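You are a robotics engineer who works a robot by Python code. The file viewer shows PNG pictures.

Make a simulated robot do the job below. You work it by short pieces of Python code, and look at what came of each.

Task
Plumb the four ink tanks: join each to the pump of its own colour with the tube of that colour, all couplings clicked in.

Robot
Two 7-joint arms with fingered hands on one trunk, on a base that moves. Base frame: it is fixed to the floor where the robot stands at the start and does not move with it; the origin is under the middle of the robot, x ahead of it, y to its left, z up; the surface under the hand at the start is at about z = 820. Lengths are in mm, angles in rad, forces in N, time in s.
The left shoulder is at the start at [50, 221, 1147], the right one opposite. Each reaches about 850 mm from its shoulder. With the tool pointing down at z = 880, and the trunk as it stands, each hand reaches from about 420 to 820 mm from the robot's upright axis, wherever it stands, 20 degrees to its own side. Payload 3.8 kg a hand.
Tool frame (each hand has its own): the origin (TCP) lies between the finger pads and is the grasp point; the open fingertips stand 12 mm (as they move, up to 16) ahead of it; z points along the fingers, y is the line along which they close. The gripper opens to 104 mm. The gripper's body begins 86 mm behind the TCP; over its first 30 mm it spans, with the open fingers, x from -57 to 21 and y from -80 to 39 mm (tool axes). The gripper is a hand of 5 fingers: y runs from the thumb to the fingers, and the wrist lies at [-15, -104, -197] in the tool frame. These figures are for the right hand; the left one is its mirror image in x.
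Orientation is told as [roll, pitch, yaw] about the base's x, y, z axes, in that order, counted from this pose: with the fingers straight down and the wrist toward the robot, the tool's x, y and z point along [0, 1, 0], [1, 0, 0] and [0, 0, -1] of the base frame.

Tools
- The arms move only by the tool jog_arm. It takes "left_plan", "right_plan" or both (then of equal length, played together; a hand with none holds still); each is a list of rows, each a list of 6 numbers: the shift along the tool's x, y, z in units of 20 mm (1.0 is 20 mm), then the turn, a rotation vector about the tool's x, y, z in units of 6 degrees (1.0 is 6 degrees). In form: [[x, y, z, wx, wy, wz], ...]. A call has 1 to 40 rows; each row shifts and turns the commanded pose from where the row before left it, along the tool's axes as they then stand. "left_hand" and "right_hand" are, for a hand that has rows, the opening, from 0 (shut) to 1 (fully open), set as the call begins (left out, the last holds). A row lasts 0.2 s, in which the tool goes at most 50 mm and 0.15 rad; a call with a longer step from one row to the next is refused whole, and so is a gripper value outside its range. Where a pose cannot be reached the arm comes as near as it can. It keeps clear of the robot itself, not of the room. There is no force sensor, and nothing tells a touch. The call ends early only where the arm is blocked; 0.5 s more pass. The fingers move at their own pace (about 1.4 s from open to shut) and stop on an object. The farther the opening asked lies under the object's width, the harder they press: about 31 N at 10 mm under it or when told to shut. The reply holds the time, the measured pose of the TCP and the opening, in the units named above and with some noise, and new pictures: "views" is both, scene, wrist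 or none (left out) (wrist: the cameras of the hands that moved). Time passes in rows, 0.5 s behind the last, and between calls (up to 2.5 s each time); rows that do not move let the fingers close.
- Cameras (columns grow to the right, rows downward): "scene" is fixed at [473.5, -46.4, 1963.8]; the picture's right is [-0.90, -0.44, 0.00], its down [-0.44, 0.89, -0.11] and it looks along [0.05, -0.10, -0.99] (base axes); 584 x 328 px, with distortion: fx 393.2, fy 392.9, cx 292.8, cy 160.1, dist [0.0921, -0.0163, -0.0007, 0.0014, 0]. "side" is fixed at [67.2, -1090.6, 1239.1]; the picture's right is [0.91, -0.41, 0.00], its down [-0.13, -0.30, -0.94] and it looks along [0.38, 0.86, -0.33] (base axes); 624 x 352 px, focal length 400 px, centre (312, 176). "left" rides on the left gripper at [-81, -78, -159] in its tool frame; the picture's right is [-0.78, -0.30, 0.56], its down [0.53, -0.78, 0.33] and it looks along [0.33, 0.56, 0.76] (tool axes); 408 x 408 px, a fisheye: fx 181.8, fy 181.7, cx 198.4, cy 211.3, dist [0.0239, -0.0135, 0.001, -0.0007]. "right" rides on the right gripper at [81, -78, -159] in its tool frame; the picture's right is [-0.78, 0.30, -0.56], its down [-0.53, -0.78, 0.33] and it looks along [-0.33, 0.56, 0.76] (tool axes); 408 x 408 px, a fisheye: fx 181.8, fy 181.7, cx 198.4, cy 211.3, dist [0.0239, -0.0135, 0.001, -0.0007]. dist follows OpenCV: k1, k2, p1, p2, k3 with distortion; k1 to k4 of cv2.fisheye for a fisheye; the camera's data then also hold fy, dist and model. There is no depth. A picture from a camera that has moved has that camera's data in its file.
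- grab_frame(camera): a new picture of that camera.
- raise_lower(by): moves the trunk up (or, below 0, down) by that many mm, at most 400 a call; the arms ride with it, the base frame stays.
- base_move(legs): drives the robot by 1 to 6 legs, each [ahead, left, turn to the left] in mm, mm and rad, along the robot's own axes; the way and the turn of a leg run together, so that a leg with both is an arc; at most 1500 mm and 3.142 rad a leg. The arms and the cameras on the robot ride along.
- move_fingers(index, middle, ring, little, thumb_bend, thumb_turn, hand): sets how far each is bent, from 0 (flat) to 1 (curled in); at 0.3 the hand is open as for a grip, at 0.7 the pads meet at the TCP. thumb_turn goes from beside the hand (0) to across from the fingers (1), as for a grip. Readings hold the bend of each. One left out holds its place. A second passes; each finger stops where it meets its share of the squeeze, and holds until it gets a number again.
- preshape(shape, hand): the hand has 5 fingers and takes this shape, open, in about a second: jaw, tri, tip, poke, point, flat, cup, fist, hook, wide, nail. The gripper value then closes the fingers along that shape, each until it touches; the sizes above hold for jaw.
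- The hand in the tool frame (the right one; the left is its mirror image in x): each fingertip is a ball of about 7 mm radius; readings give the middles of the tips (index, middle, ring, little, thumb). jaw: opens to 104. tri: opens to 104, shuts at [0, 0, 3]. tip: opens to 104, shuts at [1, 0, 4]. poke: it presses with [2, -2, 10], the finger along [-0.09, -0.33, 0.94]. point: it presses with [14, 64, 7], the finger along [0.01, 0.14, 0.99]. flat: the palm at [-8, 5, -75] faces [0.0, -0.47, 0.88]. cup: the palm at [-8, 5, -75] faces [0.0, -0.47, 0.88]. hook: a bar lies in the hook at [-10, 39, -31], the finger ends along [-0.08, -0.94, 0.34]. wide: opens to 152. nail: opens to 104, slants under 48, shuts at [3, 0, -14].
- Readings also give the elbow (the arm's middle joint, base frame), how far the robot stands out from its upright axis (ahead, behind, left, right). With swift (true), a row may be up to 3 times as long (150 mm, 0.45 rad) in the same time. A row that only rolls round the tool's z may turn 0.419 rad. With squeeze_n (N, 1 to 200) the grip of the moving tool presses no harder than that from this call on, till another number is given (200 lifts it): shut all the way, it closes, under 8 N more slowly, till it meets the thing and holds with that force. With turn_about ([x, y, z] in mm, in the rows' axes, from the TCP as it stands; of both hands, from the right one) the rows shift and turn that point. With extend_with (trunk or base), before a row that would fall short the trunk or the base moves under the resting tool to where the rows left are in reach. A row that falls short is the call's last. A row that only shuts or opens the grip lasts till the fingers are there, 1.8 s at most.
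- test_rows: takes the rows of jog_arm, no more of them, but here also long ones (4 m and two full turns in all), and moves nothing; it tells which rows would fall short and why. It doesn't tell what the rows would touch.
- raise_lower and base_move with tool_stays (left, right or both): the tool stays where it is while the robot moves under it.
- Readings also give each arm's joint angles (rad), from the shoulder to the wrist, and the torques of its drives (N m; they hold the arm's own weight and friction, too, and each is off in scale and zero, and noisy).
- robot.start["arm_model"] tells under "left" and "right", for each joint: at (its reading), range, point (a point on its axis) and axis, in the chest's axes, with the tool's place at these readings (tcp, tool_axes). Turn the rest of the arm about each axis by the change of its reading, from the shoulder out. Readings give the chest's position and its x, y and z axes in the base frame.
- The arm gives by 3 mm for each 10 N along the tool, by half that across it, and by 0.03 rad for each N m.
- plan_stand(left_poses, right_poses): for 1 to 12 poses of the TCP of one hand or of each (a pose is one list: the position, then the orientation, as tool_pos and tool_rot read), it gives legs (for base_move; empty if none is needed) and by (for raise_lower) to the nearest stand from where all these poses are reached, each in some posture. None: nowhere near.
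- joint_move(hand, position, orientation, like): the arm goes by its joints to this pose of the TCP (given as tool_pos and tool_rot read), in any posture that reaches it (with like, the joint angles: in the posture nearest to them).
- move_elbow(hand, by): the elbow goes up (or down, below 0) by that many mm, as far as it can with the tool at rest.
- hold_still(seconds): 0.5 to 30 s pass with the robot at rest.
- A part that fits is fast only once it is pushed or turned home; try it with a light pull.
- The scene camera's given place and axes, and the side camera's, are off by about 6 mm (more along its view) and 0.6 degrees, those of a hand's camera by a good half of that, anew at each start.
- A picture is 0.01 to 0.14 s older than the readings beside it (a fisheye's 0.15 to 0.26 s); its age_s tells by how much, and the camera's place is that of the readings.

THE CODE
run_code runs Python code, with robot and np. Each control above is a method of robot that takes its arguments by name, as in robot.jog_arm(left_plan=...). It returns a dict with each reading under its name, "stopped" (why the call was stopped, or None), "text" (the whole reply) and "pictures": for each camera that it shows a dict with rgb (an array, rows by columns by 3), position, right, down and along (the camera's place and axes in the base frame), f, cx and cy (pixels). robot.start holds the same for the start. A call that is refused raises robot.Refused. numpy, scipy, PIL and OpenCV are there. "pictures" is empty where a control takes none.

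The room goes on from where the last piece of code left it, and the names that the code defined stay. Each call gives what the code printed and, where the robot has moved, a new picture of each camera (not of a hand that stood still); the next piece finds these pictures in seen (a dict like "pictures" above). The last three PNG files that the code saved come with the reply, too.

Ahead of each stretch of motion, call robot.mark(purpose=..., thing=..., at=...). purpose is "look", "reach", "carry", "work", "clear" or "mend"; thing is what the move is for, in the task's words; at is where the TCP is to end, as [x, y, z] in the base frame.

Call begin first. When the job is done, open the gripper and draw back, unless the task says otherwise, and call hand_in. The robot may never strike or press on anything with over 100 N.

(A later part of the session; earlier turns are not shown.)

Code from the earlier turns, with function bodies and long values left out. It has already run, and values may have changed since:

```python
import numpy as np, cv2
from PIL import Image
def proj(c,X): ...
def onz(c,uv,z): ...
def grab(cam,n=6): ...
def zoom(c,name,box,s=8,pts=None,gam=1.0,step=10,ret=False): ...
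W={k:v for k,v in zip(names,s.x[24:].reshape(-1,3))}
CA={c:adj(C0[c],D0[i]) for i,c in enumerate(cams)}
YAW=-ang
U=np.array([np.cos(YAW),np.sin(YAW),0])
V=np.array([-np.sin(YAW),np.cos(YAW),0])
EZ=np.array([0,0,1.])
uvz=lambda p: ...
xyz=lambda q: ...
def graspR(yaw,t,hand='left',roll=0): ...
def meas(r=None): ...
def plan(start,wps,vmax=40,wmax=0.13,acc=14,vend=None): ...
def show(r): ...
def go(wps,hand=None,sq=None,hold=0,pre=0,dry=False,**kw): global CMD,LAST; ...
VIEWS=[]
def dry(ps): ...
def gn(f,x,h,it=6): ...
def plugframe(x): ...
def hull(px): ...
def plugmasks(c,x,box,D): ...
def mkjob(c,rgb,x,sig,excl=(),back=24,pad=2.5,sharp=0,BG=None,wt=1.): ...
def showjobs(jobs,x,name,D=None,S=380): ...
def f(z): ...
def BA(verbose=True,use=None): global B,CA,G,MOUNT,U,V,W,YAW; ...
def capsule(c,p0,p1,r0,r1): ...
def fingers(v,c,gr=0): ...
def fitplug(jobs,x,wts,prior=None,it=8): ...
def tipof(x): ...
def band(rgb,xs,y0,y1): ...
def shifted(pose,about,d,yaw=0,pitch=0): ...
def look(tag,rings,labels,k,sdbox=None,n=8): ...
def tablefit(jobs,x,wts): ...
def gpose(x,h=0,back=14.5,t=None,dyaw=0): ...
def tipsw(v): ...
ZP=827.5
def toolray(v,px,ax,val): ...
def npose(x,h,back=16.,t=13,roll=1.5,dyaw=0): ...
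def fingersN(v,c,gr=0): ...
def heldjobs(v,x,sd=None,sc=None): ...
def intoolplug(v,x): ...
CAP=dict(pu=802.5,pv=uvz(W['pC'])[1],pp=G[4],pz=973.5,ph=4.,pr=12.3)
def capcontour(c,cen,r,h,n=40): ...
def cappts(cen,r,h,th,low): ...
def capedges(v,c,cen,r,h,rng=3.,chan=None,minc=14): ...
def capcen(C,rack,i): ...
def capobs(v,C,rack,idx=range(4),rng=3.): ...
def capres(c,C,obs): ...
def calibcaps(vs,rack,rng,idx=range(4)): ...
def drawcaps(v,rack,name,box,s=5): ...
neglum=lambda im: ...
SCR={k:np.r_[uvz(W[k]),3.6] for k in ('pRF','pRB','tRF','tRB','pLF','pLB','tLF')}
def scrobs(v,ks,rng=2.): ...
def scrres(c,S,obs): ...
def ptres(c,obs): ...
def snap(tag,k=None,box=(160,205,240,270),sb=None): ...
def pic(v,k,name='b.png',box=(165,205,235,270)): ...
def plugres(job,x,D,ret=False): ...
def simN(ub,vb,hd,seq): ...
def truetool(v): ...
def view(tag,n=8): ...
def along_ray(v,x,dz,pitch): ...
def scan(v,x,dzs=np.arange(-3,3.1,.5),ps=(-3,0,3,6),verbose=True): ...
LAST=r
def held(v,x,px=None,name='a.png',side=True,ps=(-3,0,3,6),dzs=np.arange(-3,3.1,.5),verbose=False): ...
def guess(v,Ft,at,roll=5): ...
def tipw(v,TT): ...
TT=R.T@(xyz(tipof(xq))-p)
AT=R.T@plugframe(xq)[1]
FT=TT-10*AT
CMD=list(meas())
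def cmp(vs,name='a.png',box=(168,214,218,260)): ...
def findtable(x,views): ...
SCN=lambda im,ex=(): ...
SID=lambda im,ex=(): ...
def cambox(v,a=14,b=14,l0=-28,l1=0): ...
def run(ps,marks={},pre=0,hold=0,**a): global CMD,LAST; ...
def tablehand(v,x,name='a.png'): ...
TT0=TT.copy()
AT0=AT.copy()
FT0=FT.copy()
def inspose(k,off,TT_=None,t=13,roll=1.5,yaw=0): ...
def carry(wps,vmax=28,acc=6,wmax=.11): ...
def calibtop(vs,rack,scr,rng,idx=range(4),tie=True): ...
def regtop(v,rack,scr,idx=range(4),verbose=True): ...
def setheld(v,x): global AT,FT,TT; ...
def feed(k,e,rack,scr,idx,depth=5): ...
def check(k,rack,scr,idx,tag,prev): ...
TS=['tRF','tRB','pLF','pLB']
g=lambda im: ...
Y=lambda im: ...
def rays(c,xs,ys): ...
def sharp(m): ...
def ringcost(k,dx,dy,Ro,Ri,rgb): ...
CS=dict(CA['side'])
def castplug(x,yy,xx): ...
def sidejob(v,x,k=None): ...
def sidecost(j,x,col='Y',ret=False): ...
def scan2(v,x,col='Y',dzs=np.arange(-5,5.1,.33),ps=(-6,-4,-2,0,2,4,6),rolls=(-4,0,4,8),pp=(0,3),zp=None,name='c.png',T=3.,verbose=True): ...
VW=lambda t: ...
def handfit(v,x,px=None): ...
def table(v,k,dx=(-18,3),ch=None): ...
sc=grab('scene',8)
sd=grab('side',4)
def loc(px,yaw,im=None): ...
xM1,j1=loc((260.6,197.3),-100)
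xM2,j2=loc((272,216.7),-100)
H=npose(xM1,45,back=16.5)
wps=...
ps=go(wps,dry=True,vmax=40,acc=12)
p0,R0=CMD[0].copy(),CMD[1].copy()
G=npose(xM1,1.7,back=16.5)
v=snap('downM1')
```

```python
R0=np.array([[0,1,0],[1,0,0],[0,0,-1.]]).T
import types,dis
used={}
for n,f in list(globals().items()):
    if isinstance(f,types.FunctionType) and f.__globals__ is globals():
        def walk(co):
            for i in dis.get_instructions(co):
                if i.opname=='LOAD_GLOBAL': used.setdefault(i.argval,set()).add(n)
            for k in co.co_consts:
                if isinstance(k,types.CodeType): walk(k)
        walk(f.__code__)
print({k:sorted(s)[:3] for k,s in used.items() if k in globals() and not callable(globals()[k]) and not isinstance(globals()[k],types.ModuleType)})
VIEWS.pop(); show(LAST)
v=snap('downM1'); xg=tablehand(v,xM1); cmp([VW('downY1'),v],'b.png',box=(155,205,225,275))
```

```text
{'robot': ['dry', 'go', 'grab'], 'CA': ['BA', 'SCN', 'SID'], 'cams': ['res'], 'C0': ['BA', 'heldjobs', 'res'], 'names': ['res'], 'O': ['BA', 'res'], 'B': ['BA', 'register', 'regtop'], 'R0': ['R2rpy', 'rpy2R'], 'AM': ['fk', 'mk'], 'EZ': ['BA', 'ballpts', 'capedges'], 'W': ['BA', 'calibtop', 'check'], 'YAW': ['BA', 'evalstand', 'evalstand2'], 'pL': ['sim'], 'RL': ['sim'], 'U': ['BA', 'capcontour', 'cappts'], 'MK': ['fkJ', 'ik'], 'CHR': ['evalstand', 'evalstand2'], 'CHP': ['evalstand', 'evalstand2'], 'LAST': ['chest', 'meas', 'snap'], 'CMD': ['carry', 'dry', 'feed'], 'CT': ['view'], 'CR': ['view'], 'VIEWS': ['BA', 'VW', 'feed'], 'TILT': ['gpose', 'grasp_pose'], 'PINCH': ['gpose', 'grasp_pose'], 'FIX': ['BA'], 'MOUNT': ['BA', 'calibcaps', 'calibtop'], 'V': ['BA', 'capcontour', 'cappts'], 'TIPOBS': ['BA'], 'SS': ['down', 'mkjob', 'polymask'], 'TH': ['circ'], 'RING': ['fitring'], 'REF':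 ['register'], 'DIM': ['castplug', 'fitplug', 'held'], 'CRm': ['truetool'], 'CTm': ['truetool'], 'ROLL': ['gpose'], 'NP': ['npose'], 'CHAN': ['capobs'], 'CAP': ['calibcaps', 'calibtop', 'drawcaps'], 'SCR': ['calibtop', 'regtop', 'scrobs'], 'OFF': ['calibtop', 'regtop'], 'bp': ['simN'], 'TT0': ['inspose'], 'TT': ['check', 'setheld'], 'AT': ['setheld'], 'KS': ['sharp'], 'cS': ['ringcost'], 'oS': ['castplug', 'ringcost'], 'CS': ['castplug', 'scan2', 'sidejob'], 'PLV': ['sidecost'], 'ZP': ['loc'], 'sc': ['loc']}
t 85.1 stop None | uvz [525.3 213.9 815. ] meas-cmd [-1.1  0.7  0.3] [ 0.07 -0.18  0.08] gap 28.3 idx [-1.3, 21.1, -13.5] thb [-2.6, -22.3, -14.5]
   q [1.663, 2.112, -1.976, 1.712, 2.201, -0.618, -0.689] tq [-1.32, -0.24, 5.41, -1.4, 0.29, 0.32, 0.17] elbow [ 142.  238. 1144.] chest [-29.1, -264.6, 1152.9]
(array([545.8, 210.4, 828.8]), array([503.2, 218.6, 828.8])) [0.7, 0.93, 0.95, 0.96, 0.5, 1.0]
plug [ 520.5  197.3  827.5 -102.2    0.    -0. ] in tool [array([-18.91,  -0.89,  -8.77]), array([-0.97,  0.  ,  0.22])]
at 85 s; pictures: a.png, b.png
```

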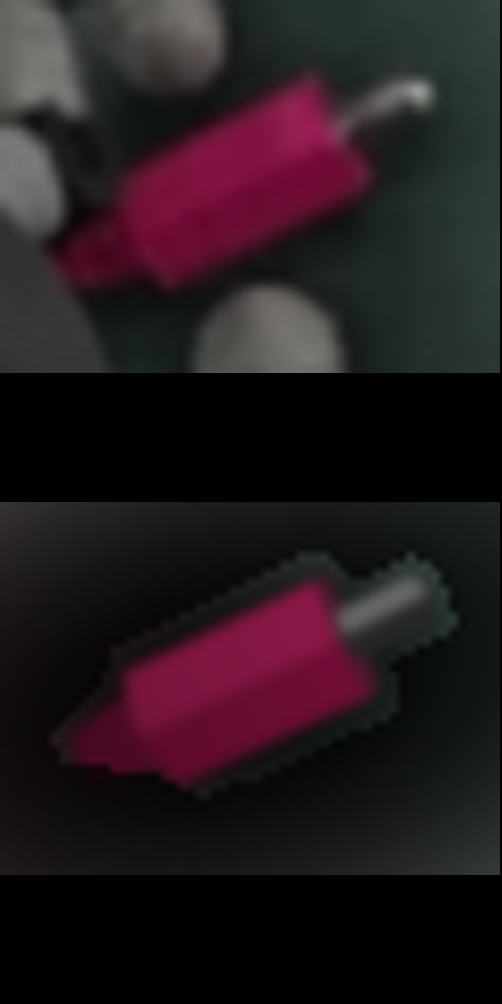

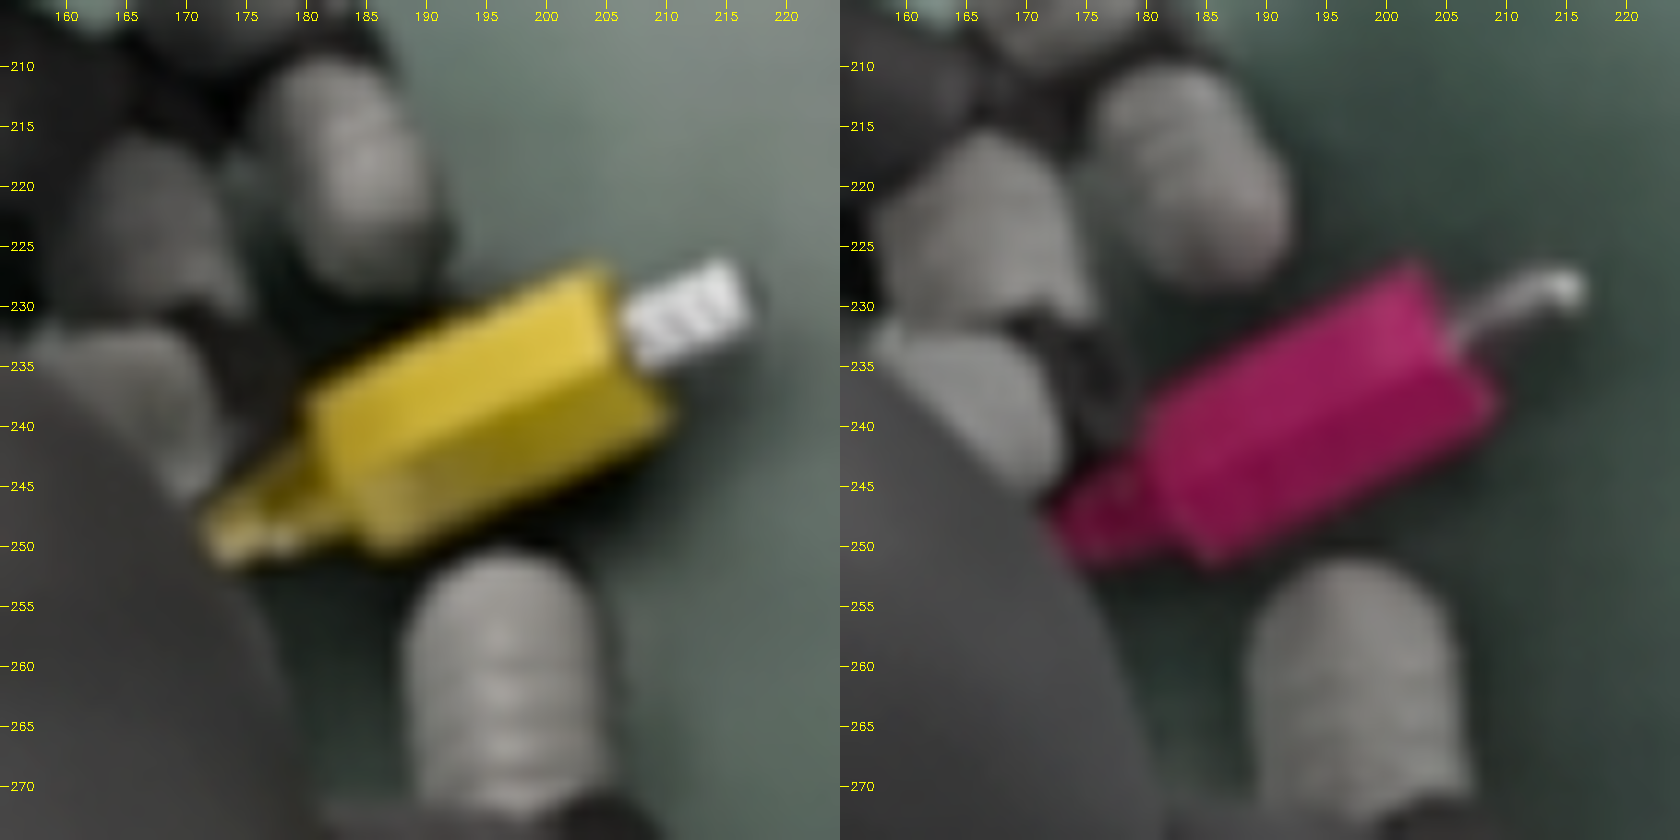

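```python
robot.mark(purpose='reach',thing='magenta tube coupling',at=CMD[0].tolist())
go([],hand=0.0,sq=5,hold=1)
vg=snap('gripM1')
def mid(u,v_,z,yaw): return (xyz([u,v_,z]),graspR(YAW+np.radians(yaw),13,roll=1.5))
wps=[mid(560,203,858,-68),mid(625,184,864,-18),inspose('tM',[-70,-1,3.]),inspose('tM',[-16,-1.5,2.])]
ps=plan(CMD,[(CMD[0]+16*EZ,CMD[1])]+wps,vmax=28,acc=6,wmax=.11); print(len(ps),dry(ps[1:]))
cmp([VW('gripY1'),vg],'a.png',box=(160,210,225,270))
if 3<LAST['left_finger_gap']<12:
    robot.mark(purpose='carry',thing='magenta tube coupling to the magenta tank',at=wps[-1][0].tolist())
    run(ps,hold=2,left_hand=0.0,squeeze_n=10)
    v=snap('neartM'); pic(v,'tM',box=(165,200,245,265))
```

```text
t 86.4 stop None | uvz [526.2 213.1 813. ] meas-cmd [-0.2 -0.1 -1.7] [ 0.1  -0.07  0.08] gap 11.9 idx [-3.2, 11.9, -13.6] thb [-3.5, -16.0, -14.8]
   q [1.663, 2.11, -1.976, 1.712, 2.199, -0.618, -0.689] tq [-0.74, 0.8, 5.75, -1.52, 0.37, 0.51, 0.21] elbow [ 142.  238. 1144.] chest [-29.0, -264.6, 1152.8]
(array([536.8, 210.2, 827.8]), array([509.5, 216.1, 828.2])) [0.74, 0.94, 0.96, 0.97, 0.5, 1.0]
25 ok
t 91.8 stop None | uvz [727.6 173.1 860. ] meas-cmd [ 0.1 -1.4  0. ] [-0.18  0.22 -0.22] gap 7.8 idx [-3.5, 11.4, -13.1] thb [-2.5, -13.4, -15.9]
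   q [1.353, 1.274, -1.408, 1.415, 0.805, -1.52, 2.166] tq [9.88, 3.83, 5.46, -1.8, -0.83, -0.22, 0.35] elbow [ 366.  175. 1111.] chest [-28.1, -264.0, 1153.5]
(array([728.4, 184.1, 873.8]), array([726.7, 159.2, 875.7])) [0.74, 1.0, 1.0, 1.0, 0.5, 1.0]
at 92 s; pictures: scene, left, side, a.png
```

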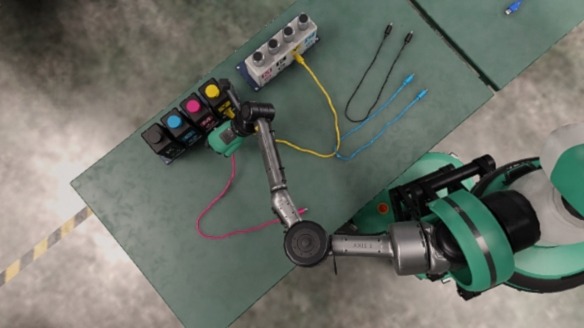

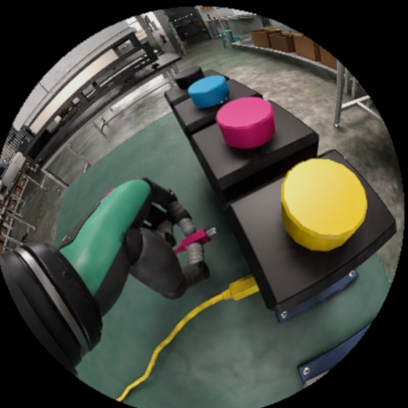

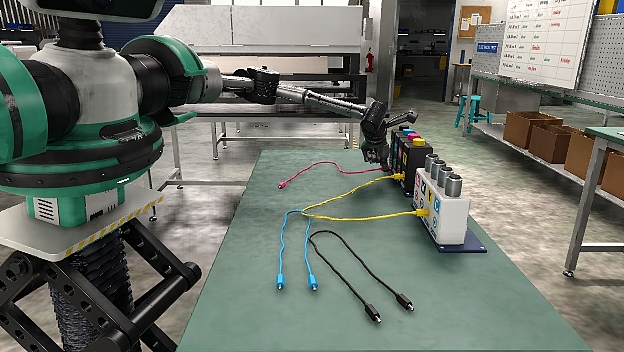

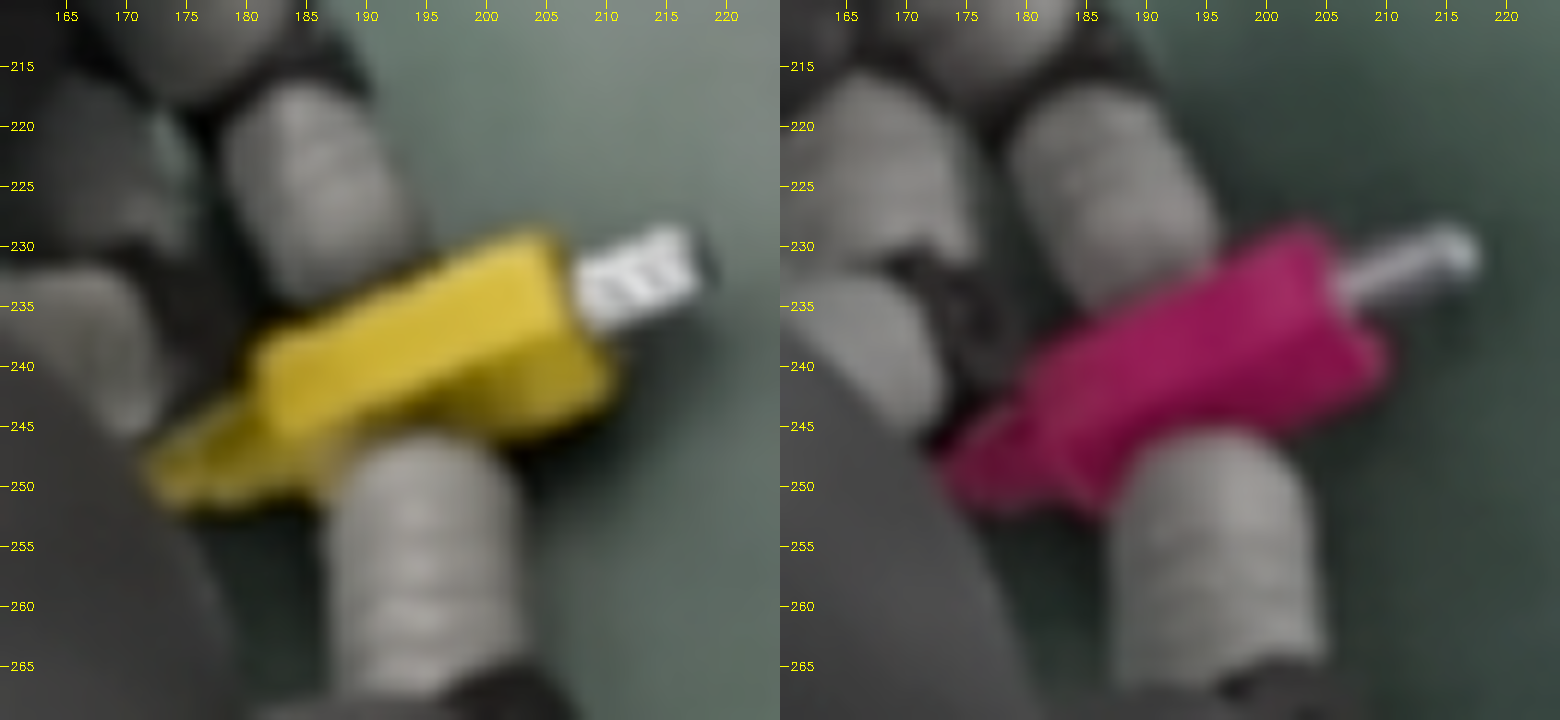

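```python
v=snap('neartM2'); v['sd']=grab('side',8); regtop(v,'t',TS,idx=range(3))
zoom(v,'a.png',(150,60,408,400),4,pts=np.vstack([proj(v['cam'],[W['tM'],W['tY']]+[xyz(SCR[k][:3]) for k in TS])]+[proj(v['cam'],cappts(capcen(CAP,'t',i),CAP['tr'],CAP['th'],*capcontour(v['cam'],capcen(CAP,'t',i),CAP['tr'],CAP['th'])[:2])) for i in range(3)]),step=20)
x=handfit(v,guess(v,FT0,AT0)); print(x.round(1))
xh,im=scan2(v,x,'M',dzs=np.arange(-4,4.1,.33),zp=(tipw(v,TT0)[2]-.5,2.),name=None); print('tip-socket',(tipof(xh)-uvz(W['tM'])).round(2),'nominal',(tipw(v,TT0)-uvz(W['tM'])).round(2),[q.round(2) for q in intoolplug(v,xh)]); table(v,'tM',dx=(-22,3),ch=0)
Image.fromarray(im).save('c.png')
def axispic(v,k,name='b.png',box=(172,210,236,258),ss=(0,5,10,15,20,25)):
    e=np.cross(U,W[k]-v['cam']['position']); e/=np.linalg.norm(e)
    return zoom(v,name,box,20,step=5,gam=.7,pts=proj(v['cam'],[W[k]-s*U+q*e for s in ss for q in (-3,0,3)]+[W[k]+15*e,W[k]-15*e]),ret=True)
axispic(v,'tM');
```

```text
(array([728.4, 184.1, 873.8]), array([726.7, 159.2, 875.7])) [0.74, 1.0, 1.0, 1.0, 0.5, 1.0]
neartM2 caps 106 0.19 screws 62 0.33 dv [-0.41  2.12 -0.76] [-0.02  0.02  0.01] true-cmd [-0.17  0.55 -0.74]
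[743.3 174.4 869.6   5.1   0.5  -1.4]
neartM2 mean [743.5 173.9 870.5   5.    0.8   0.9] tip [753.48 174.75 870.65] sd z 1.26 best tip [753.3 175.2 869.9] pitch 0.0 cost 148.0 / 84 row 168.08
tip-socket [-17.25   0.42   2.14] nominal [-16.14  -1.03   1.15] [array([-18.25,  -0.83,  -7.45]), array([-0.97,  0.09,  0.21])]
socket px [398.47 168.83]
    [376 377 378 379 380 381 382 383 384 385 386 387 388 389 390 391 392 393 394 395 396 397 398 399 400]
164 [147 145 146 176   0  44  31  32  33  33  26  18 208  66  84  13   0  33  51  24   0  30  21  22  29]
165 [130 132 121 153  89  18  27  42  65  42  37  25 136 119  69 103   0  32  64  28   0  39  77 110  28]
166 [139 142 132 150 150 155  27  33  34  33  33  44  91 116 125  84   5  12  78  52   0  24 106  88  19]
167 [152 159 167 179 183 131  51  45  51  41  42  47  86 115 112  24  23  10  68  20   0  43  73 129  22]
168 [181 162 154  77  89  87  67  36  34  35  33  46  48 112 182  21   2  42  14  24   0  40  45  60  22]
169 [ 69  61  65 106 114  84  72  65  47  38  45  39  39  40  30  17  54 119   9  21   0  48  86  74  23]
170 [158 151 176 147 166  94  73  24  25  17  13   7   7  43  27   0  77  68  88   9   0  51  25  62  16]
171 [135 131 126 127 137 157 130  50   0   0   2  25  37  61  41   7   4  73  81  87  11  48  56 105  14]
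172 [126 126 119 117 119 113 121 114  69  98  89  45  50  47  39  25  14  44 107  39   0  18  65  31   1]
173 [120 120 119 116 117 108 113  86  78  71  76  77  42  47  46  44  22   1 181 111 103 106 199 220  12]
at 92 s; pictures: a.png, c.png, b.png
```

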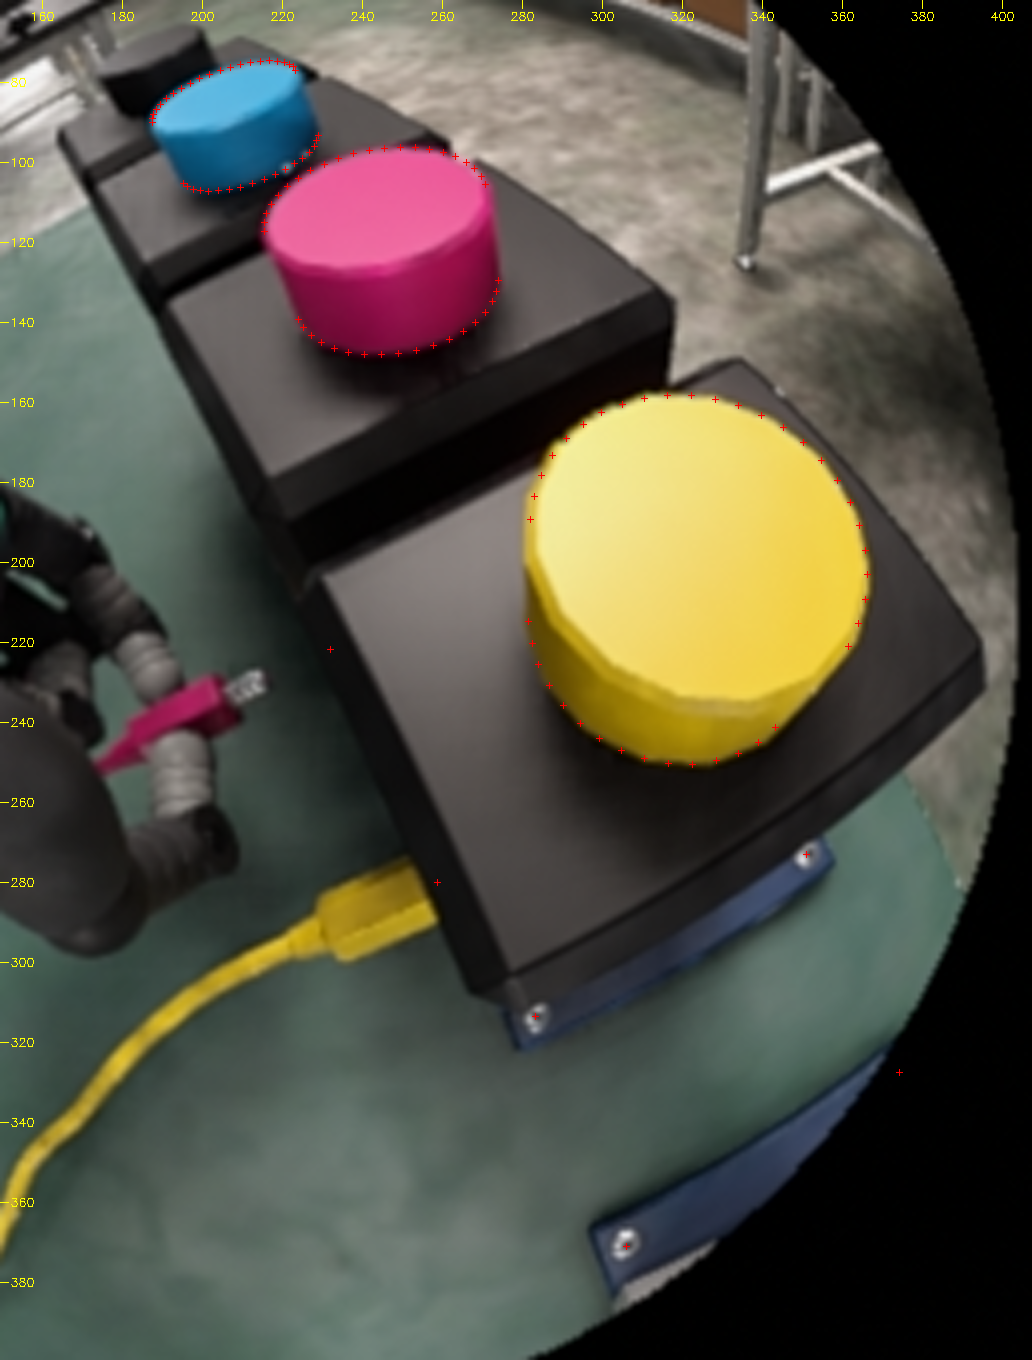

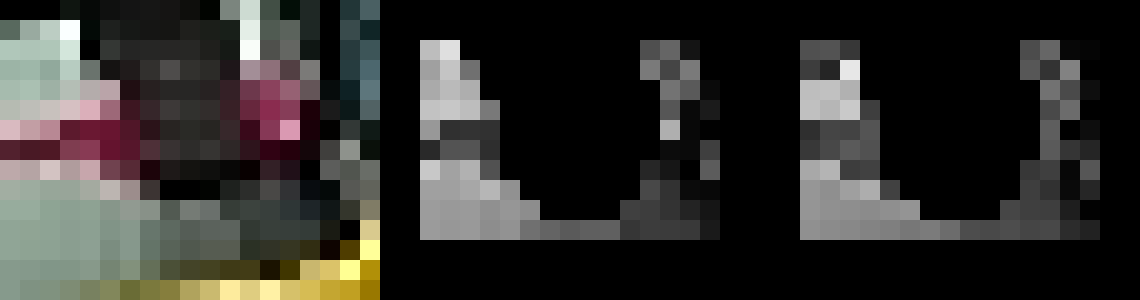

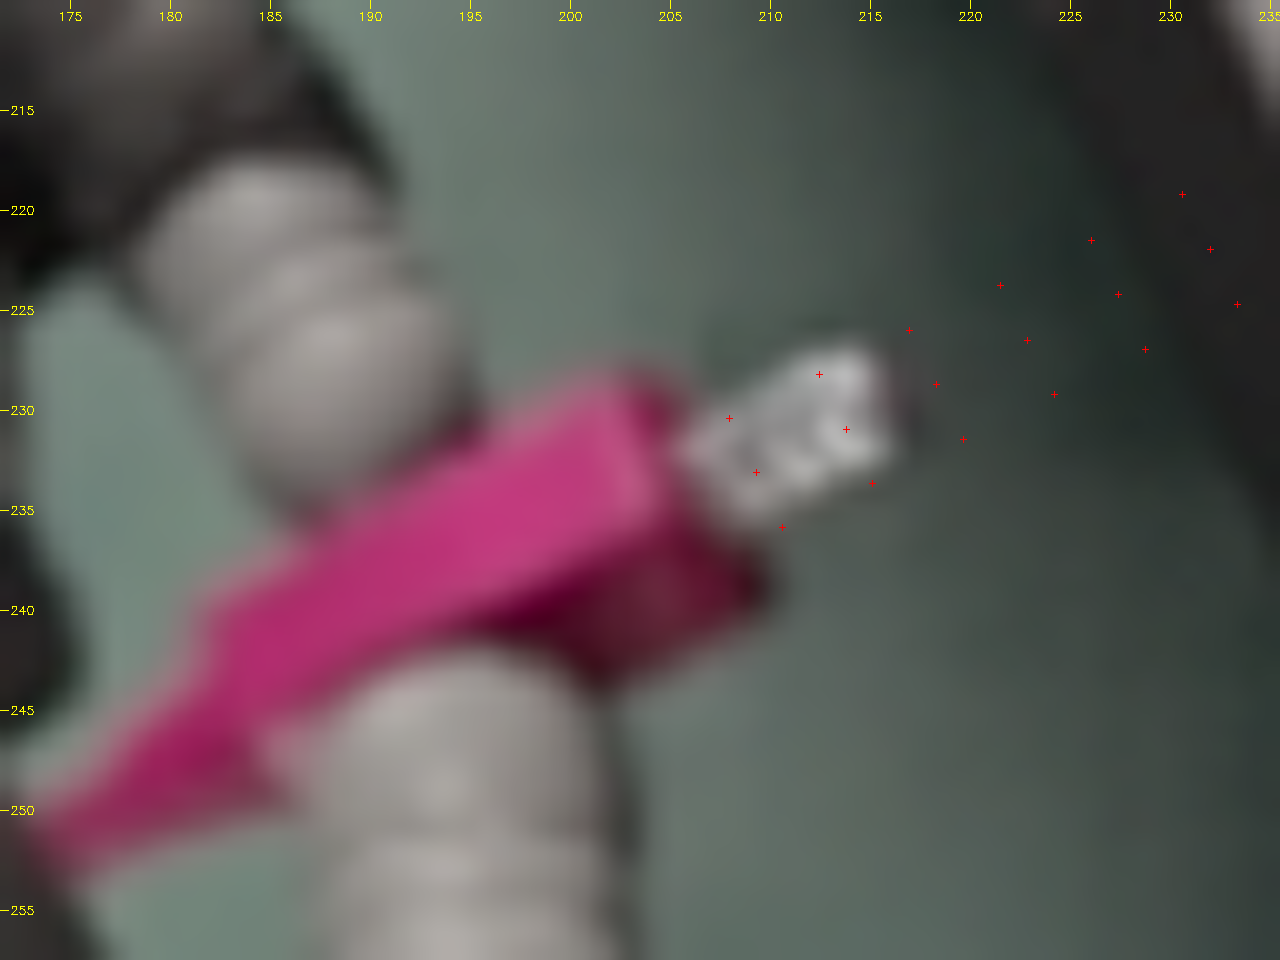

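```python
setheld(v,xh); e=uvz(W['tM'])-tipw(v,TT)
def runin(k,e,stand=4.0):
    P=(CMD[0]+xyz(e+[-stand,0,0]),CMD[1]); robot.mark(purpose='carry',thing=NAME[k],at=P[0].tolist())
    go([(CMD[0]+xyz([(e[0]-stand)*.5,e[1],e[2]]),CMD[1]),P],vmax=5,acc=4,hold=2,vend=(2.5,3))
NAME={a+b:f'{c} tube coupling into the {c} {d}' for b,c in zip('YMCK',('yellow','magenta','cyan','black')) for a,d in (('p','pump'),('t','tank'))}
runin('tM',e)
v=snap('near2tM'); v['sd']=grab('side',6); regtop(v,'t',TS,idx=range(3)); print('tip-socket',(tipw(v,TT)-uvz(W['tM'])).round(2))
xh2,im=scan2(v,guess(v,FT,AT),'M',dzs=np.arange(-3,3.1,.33),zp=(tipw(v,TT)[2],1.5)); print((tipof(xh2)-uvz(W['tM'])).round(2)); cmp([VW('neartM2'),v],'a.png'); axispic(v,'tM',ss=(0,3,6,9,12,15)); table(v,'tM',dx=(-19,3),ch=0)
```

```text
TT [-27.99   0.08  -5.36] AT [-0.974  0.091  0.209]
t 93.5 stop None | uvz [740.8 172.4 856.6] meas-cmd [-0.  -1.6 -1.2] [-0.18  0.11 -0.22] gap 8.5 idx [-3.5, 11.4, -13.1] thb [-3.1, -13.4, -15.9]
   q [1.421, 1.236, -1.484, 1.346, 0.822, -1.494, 2.152] tq [10.61, 2.27, 5.8, -1.72, -0.69, -0.1, 0.22] elbow [ 377.  166. 1114.] chest [-27.9, -263.7, 1151.4]
(array([741.7, 183.8, 870.3]), array([740.6, 158.9, 872.4])) [0.74, 1.0, 1.0, 1.0, 0.5, 1.0]
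near2tM caps 99 0.2 screws 63 0.4 dv [-0.3   2.39 -1.57] [0.02 0.01 0.01] true-cmd [ 0.01  1.1  -2.85]
tip-socket [-3.83  0.54 -2.07]
near2tM mean [756.9 174.  866.3   4.6   1.6   1.4] tip [766.9  174.8  866.57] sd z 1.09 best tip [767.1 174.3 867.6] pitch 2.0 cost 143.0 / 76 row 169.39
[-3.83  0.47 -1.94]
socket px [398.47 168.83]
    [379 380 381 382 383 384 385 386 387 388 389 390 391 392 393 394 395 396 397 398 399 400]
164 [198  22  90 132 182  88  18  23  13  12  12  26  27   0  27  37  21   0  28  21  19  26]
165 [146 156 152 155 169  55  18  38  37  39  35  27  26   0  25  54  23   0  37  66  86  24]
166 [139 132 129 136 151  73  31  28  36  33  28  42  21  28   8  60  42   0  23  81  67  19]
167 [130 132 133 141 129 154 121  26  36  39  38  32  20  42  70  68  22   0  36  58  98  23]
168 [136 137 139 138 165 175 155  96  36  31  35  42  28  20  35  27  22  15  19  36  61  24]
169 [171 171 178 145 129  79  65  54  37  34  32  26  20  28  39  47  64  54  27  36  63  22]
170 [ 43  46  43  38  64  95  74  69  53  36  32  31  34  45  32  27   9   0  36  38  56  14]
171 [ 95 119  94 124  77  78  89  79  53  55  30  28  18  21  18  42 117   8  43  53  86  12]
172 [143 141 122 112 130 114 121  74  50   8   2   3   0  12   7 145  55   0  16  57  48   1]
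173 [107 104 100  92  83  81  76  93  70  18  43  54  61  34   0 182  93  78  89 165 215  13]
at 93 s; pictures: scene, left, side, c.png, a.png, b.png
```

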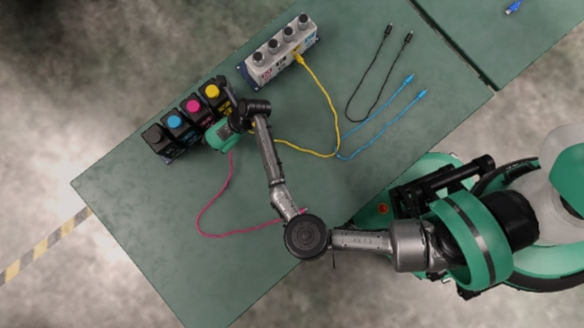

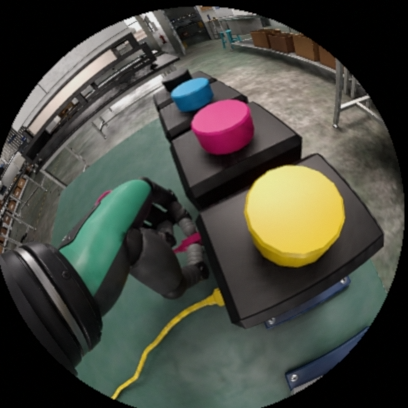

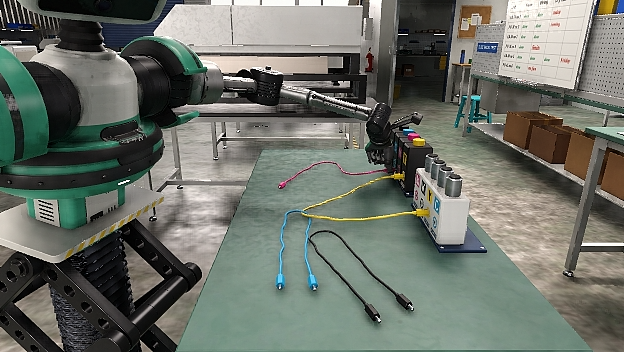

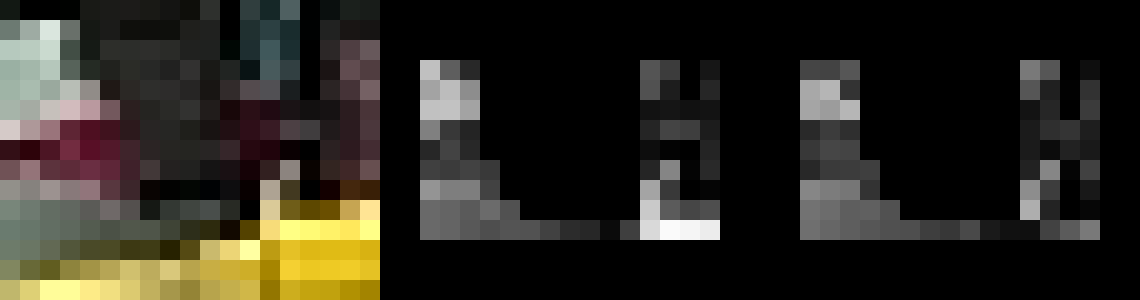

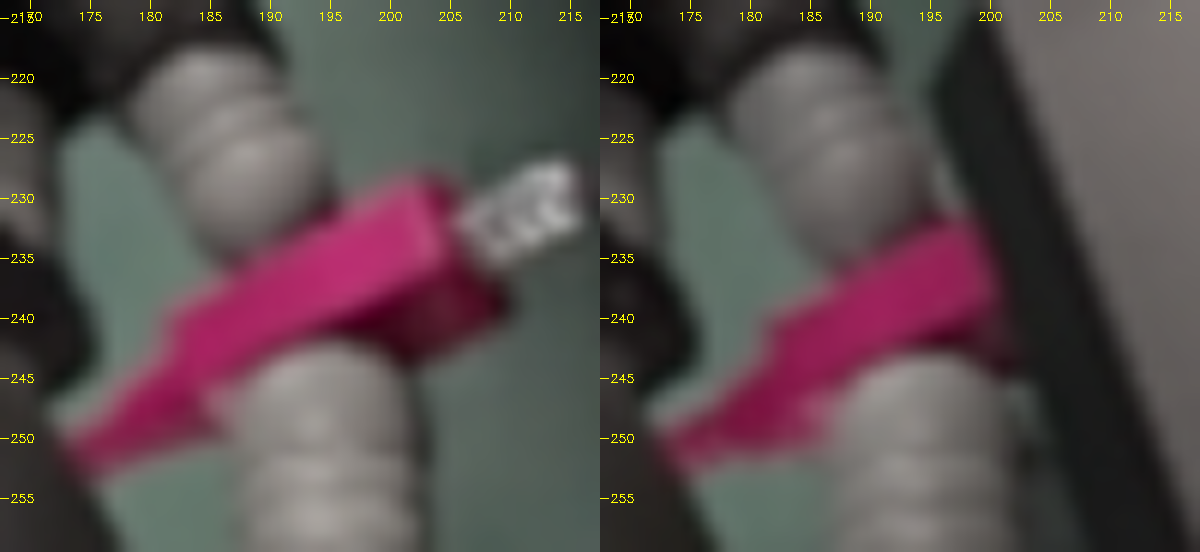

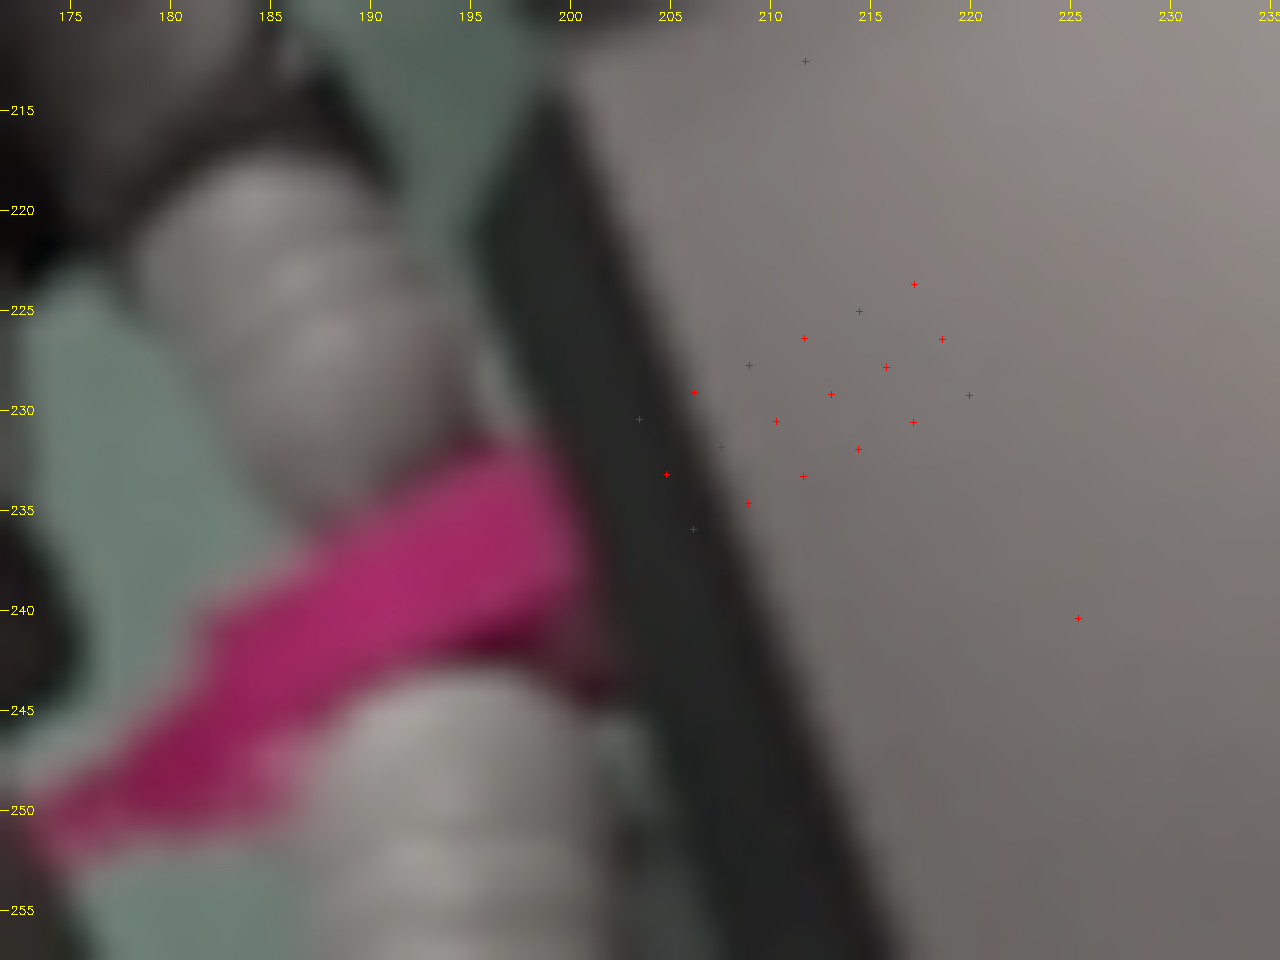

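```python
v=snap('near2tMb'); v['sd']=grab('side',6); regtop(v,'t',TS,idx=range(3)); print('tip-socket',(tipw(v,TT)-uvz(W['tM'])).round(2))
def occl(v,rack):
    zt=955. if rack=='t' else 929.
    A=[xyz([770.,q,zt]) for q in np.linspace(uvz(v['cam']['position'])[1]-10,uvz(v['cam']['position'])[1]+70,12)]
    p=proj(v['cam'],A); return np.vstack([p-[2.2,0],p[::-1]+[60,-20]])
def rearfit(v,x,ex):
    for it in range(2):
        j=mkjob(v['cam'],v['rgb'],x,.72,excl=fingersN(v,v['cam'],.5)+[ex],back=33,pad=2); x=fitplug([j],x,[1/15],prior=[20,20,.01,20,.01,8],it=5)
    return x,j
ex=occl(v,'t'); w=VW('neartM2')
xa,ja=rearfit(w,guess(w,FT,AT),ex); xb,jb=rearfit(v,guess(v,FT,AT),ex)
for q,x in ((w,xa),(v,xb)): print(x.round(1),[z.round(3) for z in intoolplug(q,x)],(tipof(x)-tipw(q,TT)).round(2))
showjobs([ja],xa,'a.png'); showjobs([jb],xb,'b.png')
d=(v['rgb'].astype(float)-w['rgb'].astype(float)*(v['rgb'][215:260,165:195].mean()/w['rgb'][215:260,165:195].mean()))*3+128
zoom({'rgb':np.clip(d,0,255)},'c.png',(168,214,218,260),14,step=5)
```

```text
(array([741.7, 183.8, 870.3]), array([740.6, 158.9, 872.4])) [0.74, 1.0, 1.0, 1.0, 0.5, 1.0]
near2tMb caps 99 0.21 screws 63 0.39 dv [-0.3   2.39 -1.58] [0.02 0.01 0.01] true-cmd [ 0.01  1.1  -2.85]
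tip-socket [-3.84  0.54 -2.07]
[743.9 176.  870.5   8.7   0.8   2.1] [array([-18.614,   1.28 ,  -7.322]), array([-0.965,  0.156,  0.209])] [0.31 2.76 0.  ]
[756.9 174.9 866.3   7.2   0.9   4.6] [array([-18.174,   0.071,  -7.45 ]), array([-0.969,  0.13 ,  0.209])] [-0.11  1.29 -0.  ]
at 93 s; pictures: a.png, b.png, c.png
```

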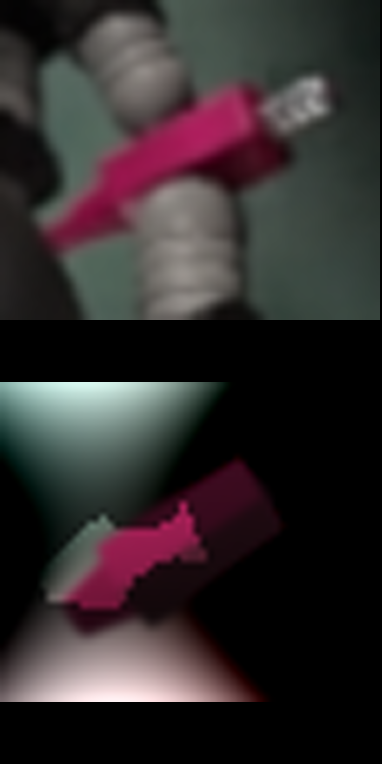

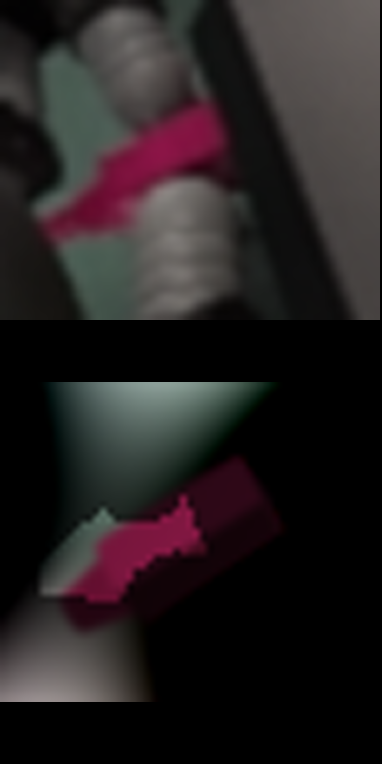

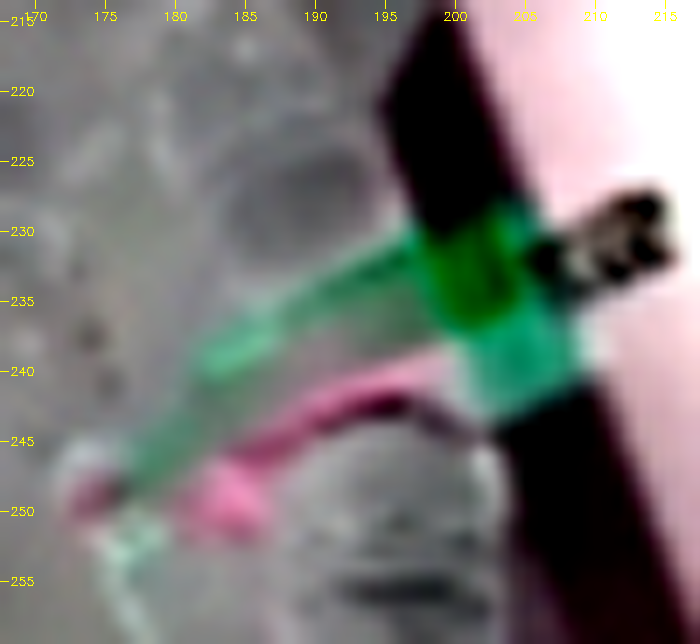

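```python
from scipy.ndimage import map_coordinates
CH={'M':lambda I:I[...,0]-I[...,1],'Y':lambda I:(I[...,0]+I[...,1])/2-I[...,2],'C':lambda I:I[...,2]-I[...,0],'K':lambda I:60-I.mean(-1)}
def edges(v,vref,x,col,ss=(-33,-30,-23,-20,-14,-10,-8)):
    F,a,_,_=plugframe(x); e=np.cross(a,F-vref['cam']['position']); e/=np.linalg.norm(e); e*=np.sign(e@V)
    I=CH[col](v['rgb'].astype(float)); qs=np.arange(-12,12.01,.1); out=[]
    for s in ss:
        pr=np.mean([map_coordinates(I,proj(vref['cam'],F+(s+d)*a+qs[:,None]*e)[:,::-1].T,order=3) for d in (-.7,0,.7)],0)
        g=np.gradient(pr,.1); o=[]
        for sg,lo,hi in ((-1,2,11),(1,-11,-2),(1,-2.5,3.5)):
            m=(qs>lo)&(qs<hi); gg=np.maximum(sg*g,0)*m; i=gg.argmax(); wv=np.maximum(gg-.5*gg[i],0)*(np.abs(qs-qs[i])<2); o.append((wv*qs).sum()/max(wv.sum(),1e-9))
        out.append(o)
    return np.array(out)
w=VW('neartM2'); x=guess(w,FT,AT); E0=edges(w,w,x,'M'); E1=edges(v,w,x,'M'); print(np.c_[[-33,-30,-23,-20,-14,-10,-8],E0,E1-E0].round(2))
```

```text
[[-33.     3.95  -2.54  -1.43  -0.27  -0.11  -0.06]
 [-30.     4.62  -2.92  -1.6   -0.32  -0.27  -0.43]
 [-23.     7.61  -2.21   0.39  -0.6   -0.15  -1.01]
 [-20.     7.6   -2.12   0.59  -0.63  -0.02  -0.76]
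 [-14.     7.56  -2.23   0.22  -0.67   0.01  -0.94]
 [-10.     7.53  -2.54  -0.02  -0.71   0.26  -0.87]
 [ -8.     7.44  -6.66  -0.06  -0.82   4.37  -0.6 ]]
at 93 s; pictures: none, as the robot has not moved
```

```python
p,R=truetool(v); dT=R.T@xyz([0,-.8,-.7]); TTa=TT.copy(); TT=TT+dT; FT=FT+dT*.85
e=uvz(W['tM'])-tipw(v,TT); print(e)
P=(CMD[0]+xyz([1.3,e[1],e[2]]),CMD[1]); robot.mark(purpose='carry',thing=NAME['tM'],at=P[0].tolist())
go([P],vmax=2.5,acc=3,hold=1)
v=snap('near3tM'); v['sd']=grab('side',6); regtop(v,'t',TS,idx=range(3)); print('tip-socket',(tipw(v,TT)-uvz(W['tM'])).round(2))
E2=edges(v,w,x,'M'); print(np.c_[[-33,-30,-23,-20,-14,-10,-8],E2-E1].round(2)); table(v,'tM',dx=(-19,3),ch=0); pic(v,'tM')
```

```text
[3.842 0.256 2.766]
t 94.1 stop None | uvz [742.4 173.  858.7] meas-cmd [ 0.3 -1.3 -1.9] [-0.18  0.22 -0.22] gap 8.5 idx [-3.5, 11.4, -13.1] thb [-3.1, -13.4, -15.9]
   q [1.422, 1.236, -1.48, 1.347, 0.822, -1.499, 2.149] tq [11.59, 3.17, 5.98, -1.34, -0.78, -0.27, 0.2] elbow [ 378.  167. 1116.] chest [-27.8, -263.9, 1151.4]
(array([743.3, 184. , 872.4]), array([742.1, 159.1, 874.4])) [0.74, 1.0, 1.0, 1.0, 0.5, 1.0]
near3tM caps 103 0.21 screws 60 0.39 dv [-1.99  2.4  -2.02] [0.02 0.02 0.06] true-cmd [-1.52  1.01 -3.99]
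tip-socket [-4.05 -0.08 -1.18]
[[-33.     0.09  -0.04  -0.01]
 [-30.    -0.07  -0.06  -0.  ]
 [-23.    -0.04   0.04   0.09]
 [-20.    -0.05  -0.     0.06]
 [-14.     0.06  -0.05  -0.  ]
 [-10.    -0.04  -0.05  -0.1 ]
 [ -8.    -0.05   0.01  -0.37]]
socket px [398.47 168.83]
    [379 380 381 382 383 384 385 386 387 388 389 390 391 392 393 394 395 396 397 398 399 400]
164 [151 168 176 171 181  54  28  32  35  32  37  33  30  24  24  37  23   0  27  21  19  24]
165 [132 140 139 138 151  85   4  28  35  37  33  33  36  26  27  57  23   0  35  63  89  26]
166 [125 125 122 134 143 136  18  28  37  42  40  35  30  47  51  64  28   0  16  83  69  16]
167 [127 132 131 144 153 170 144  71  33  35  34  35  43  29  41  28 255   1  93  45 105  21]
168 [158 156 167 176 158 154  88  68  41  43  44  45  26  50  40  56 122 139  66  30  58  24]
169 [120  97  72  75  79 107  77  86  38  29  27  34  49  66  20  26   4   0  23  73  66  22]
170 [ 62  57  91  88  60  68  66  99  53  50  35  33  24  30  10   0  21   0  44  31  59  15]
171 [158 157 149 149 156 143 138  67  49  21  13  15  10  14  52  63 109   9  46  51  93  12]
172 [117 116 113 106 103  83  91  94  79   0  12  32  33  27  56 125  48   0  17  64  50   1]
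173 [109 107 101  95  90  85  76  63  73  79  63  57  47  29   0 183 103  91  99 185 216  12]
at 94 s; pictures: scene, side, b.png
```

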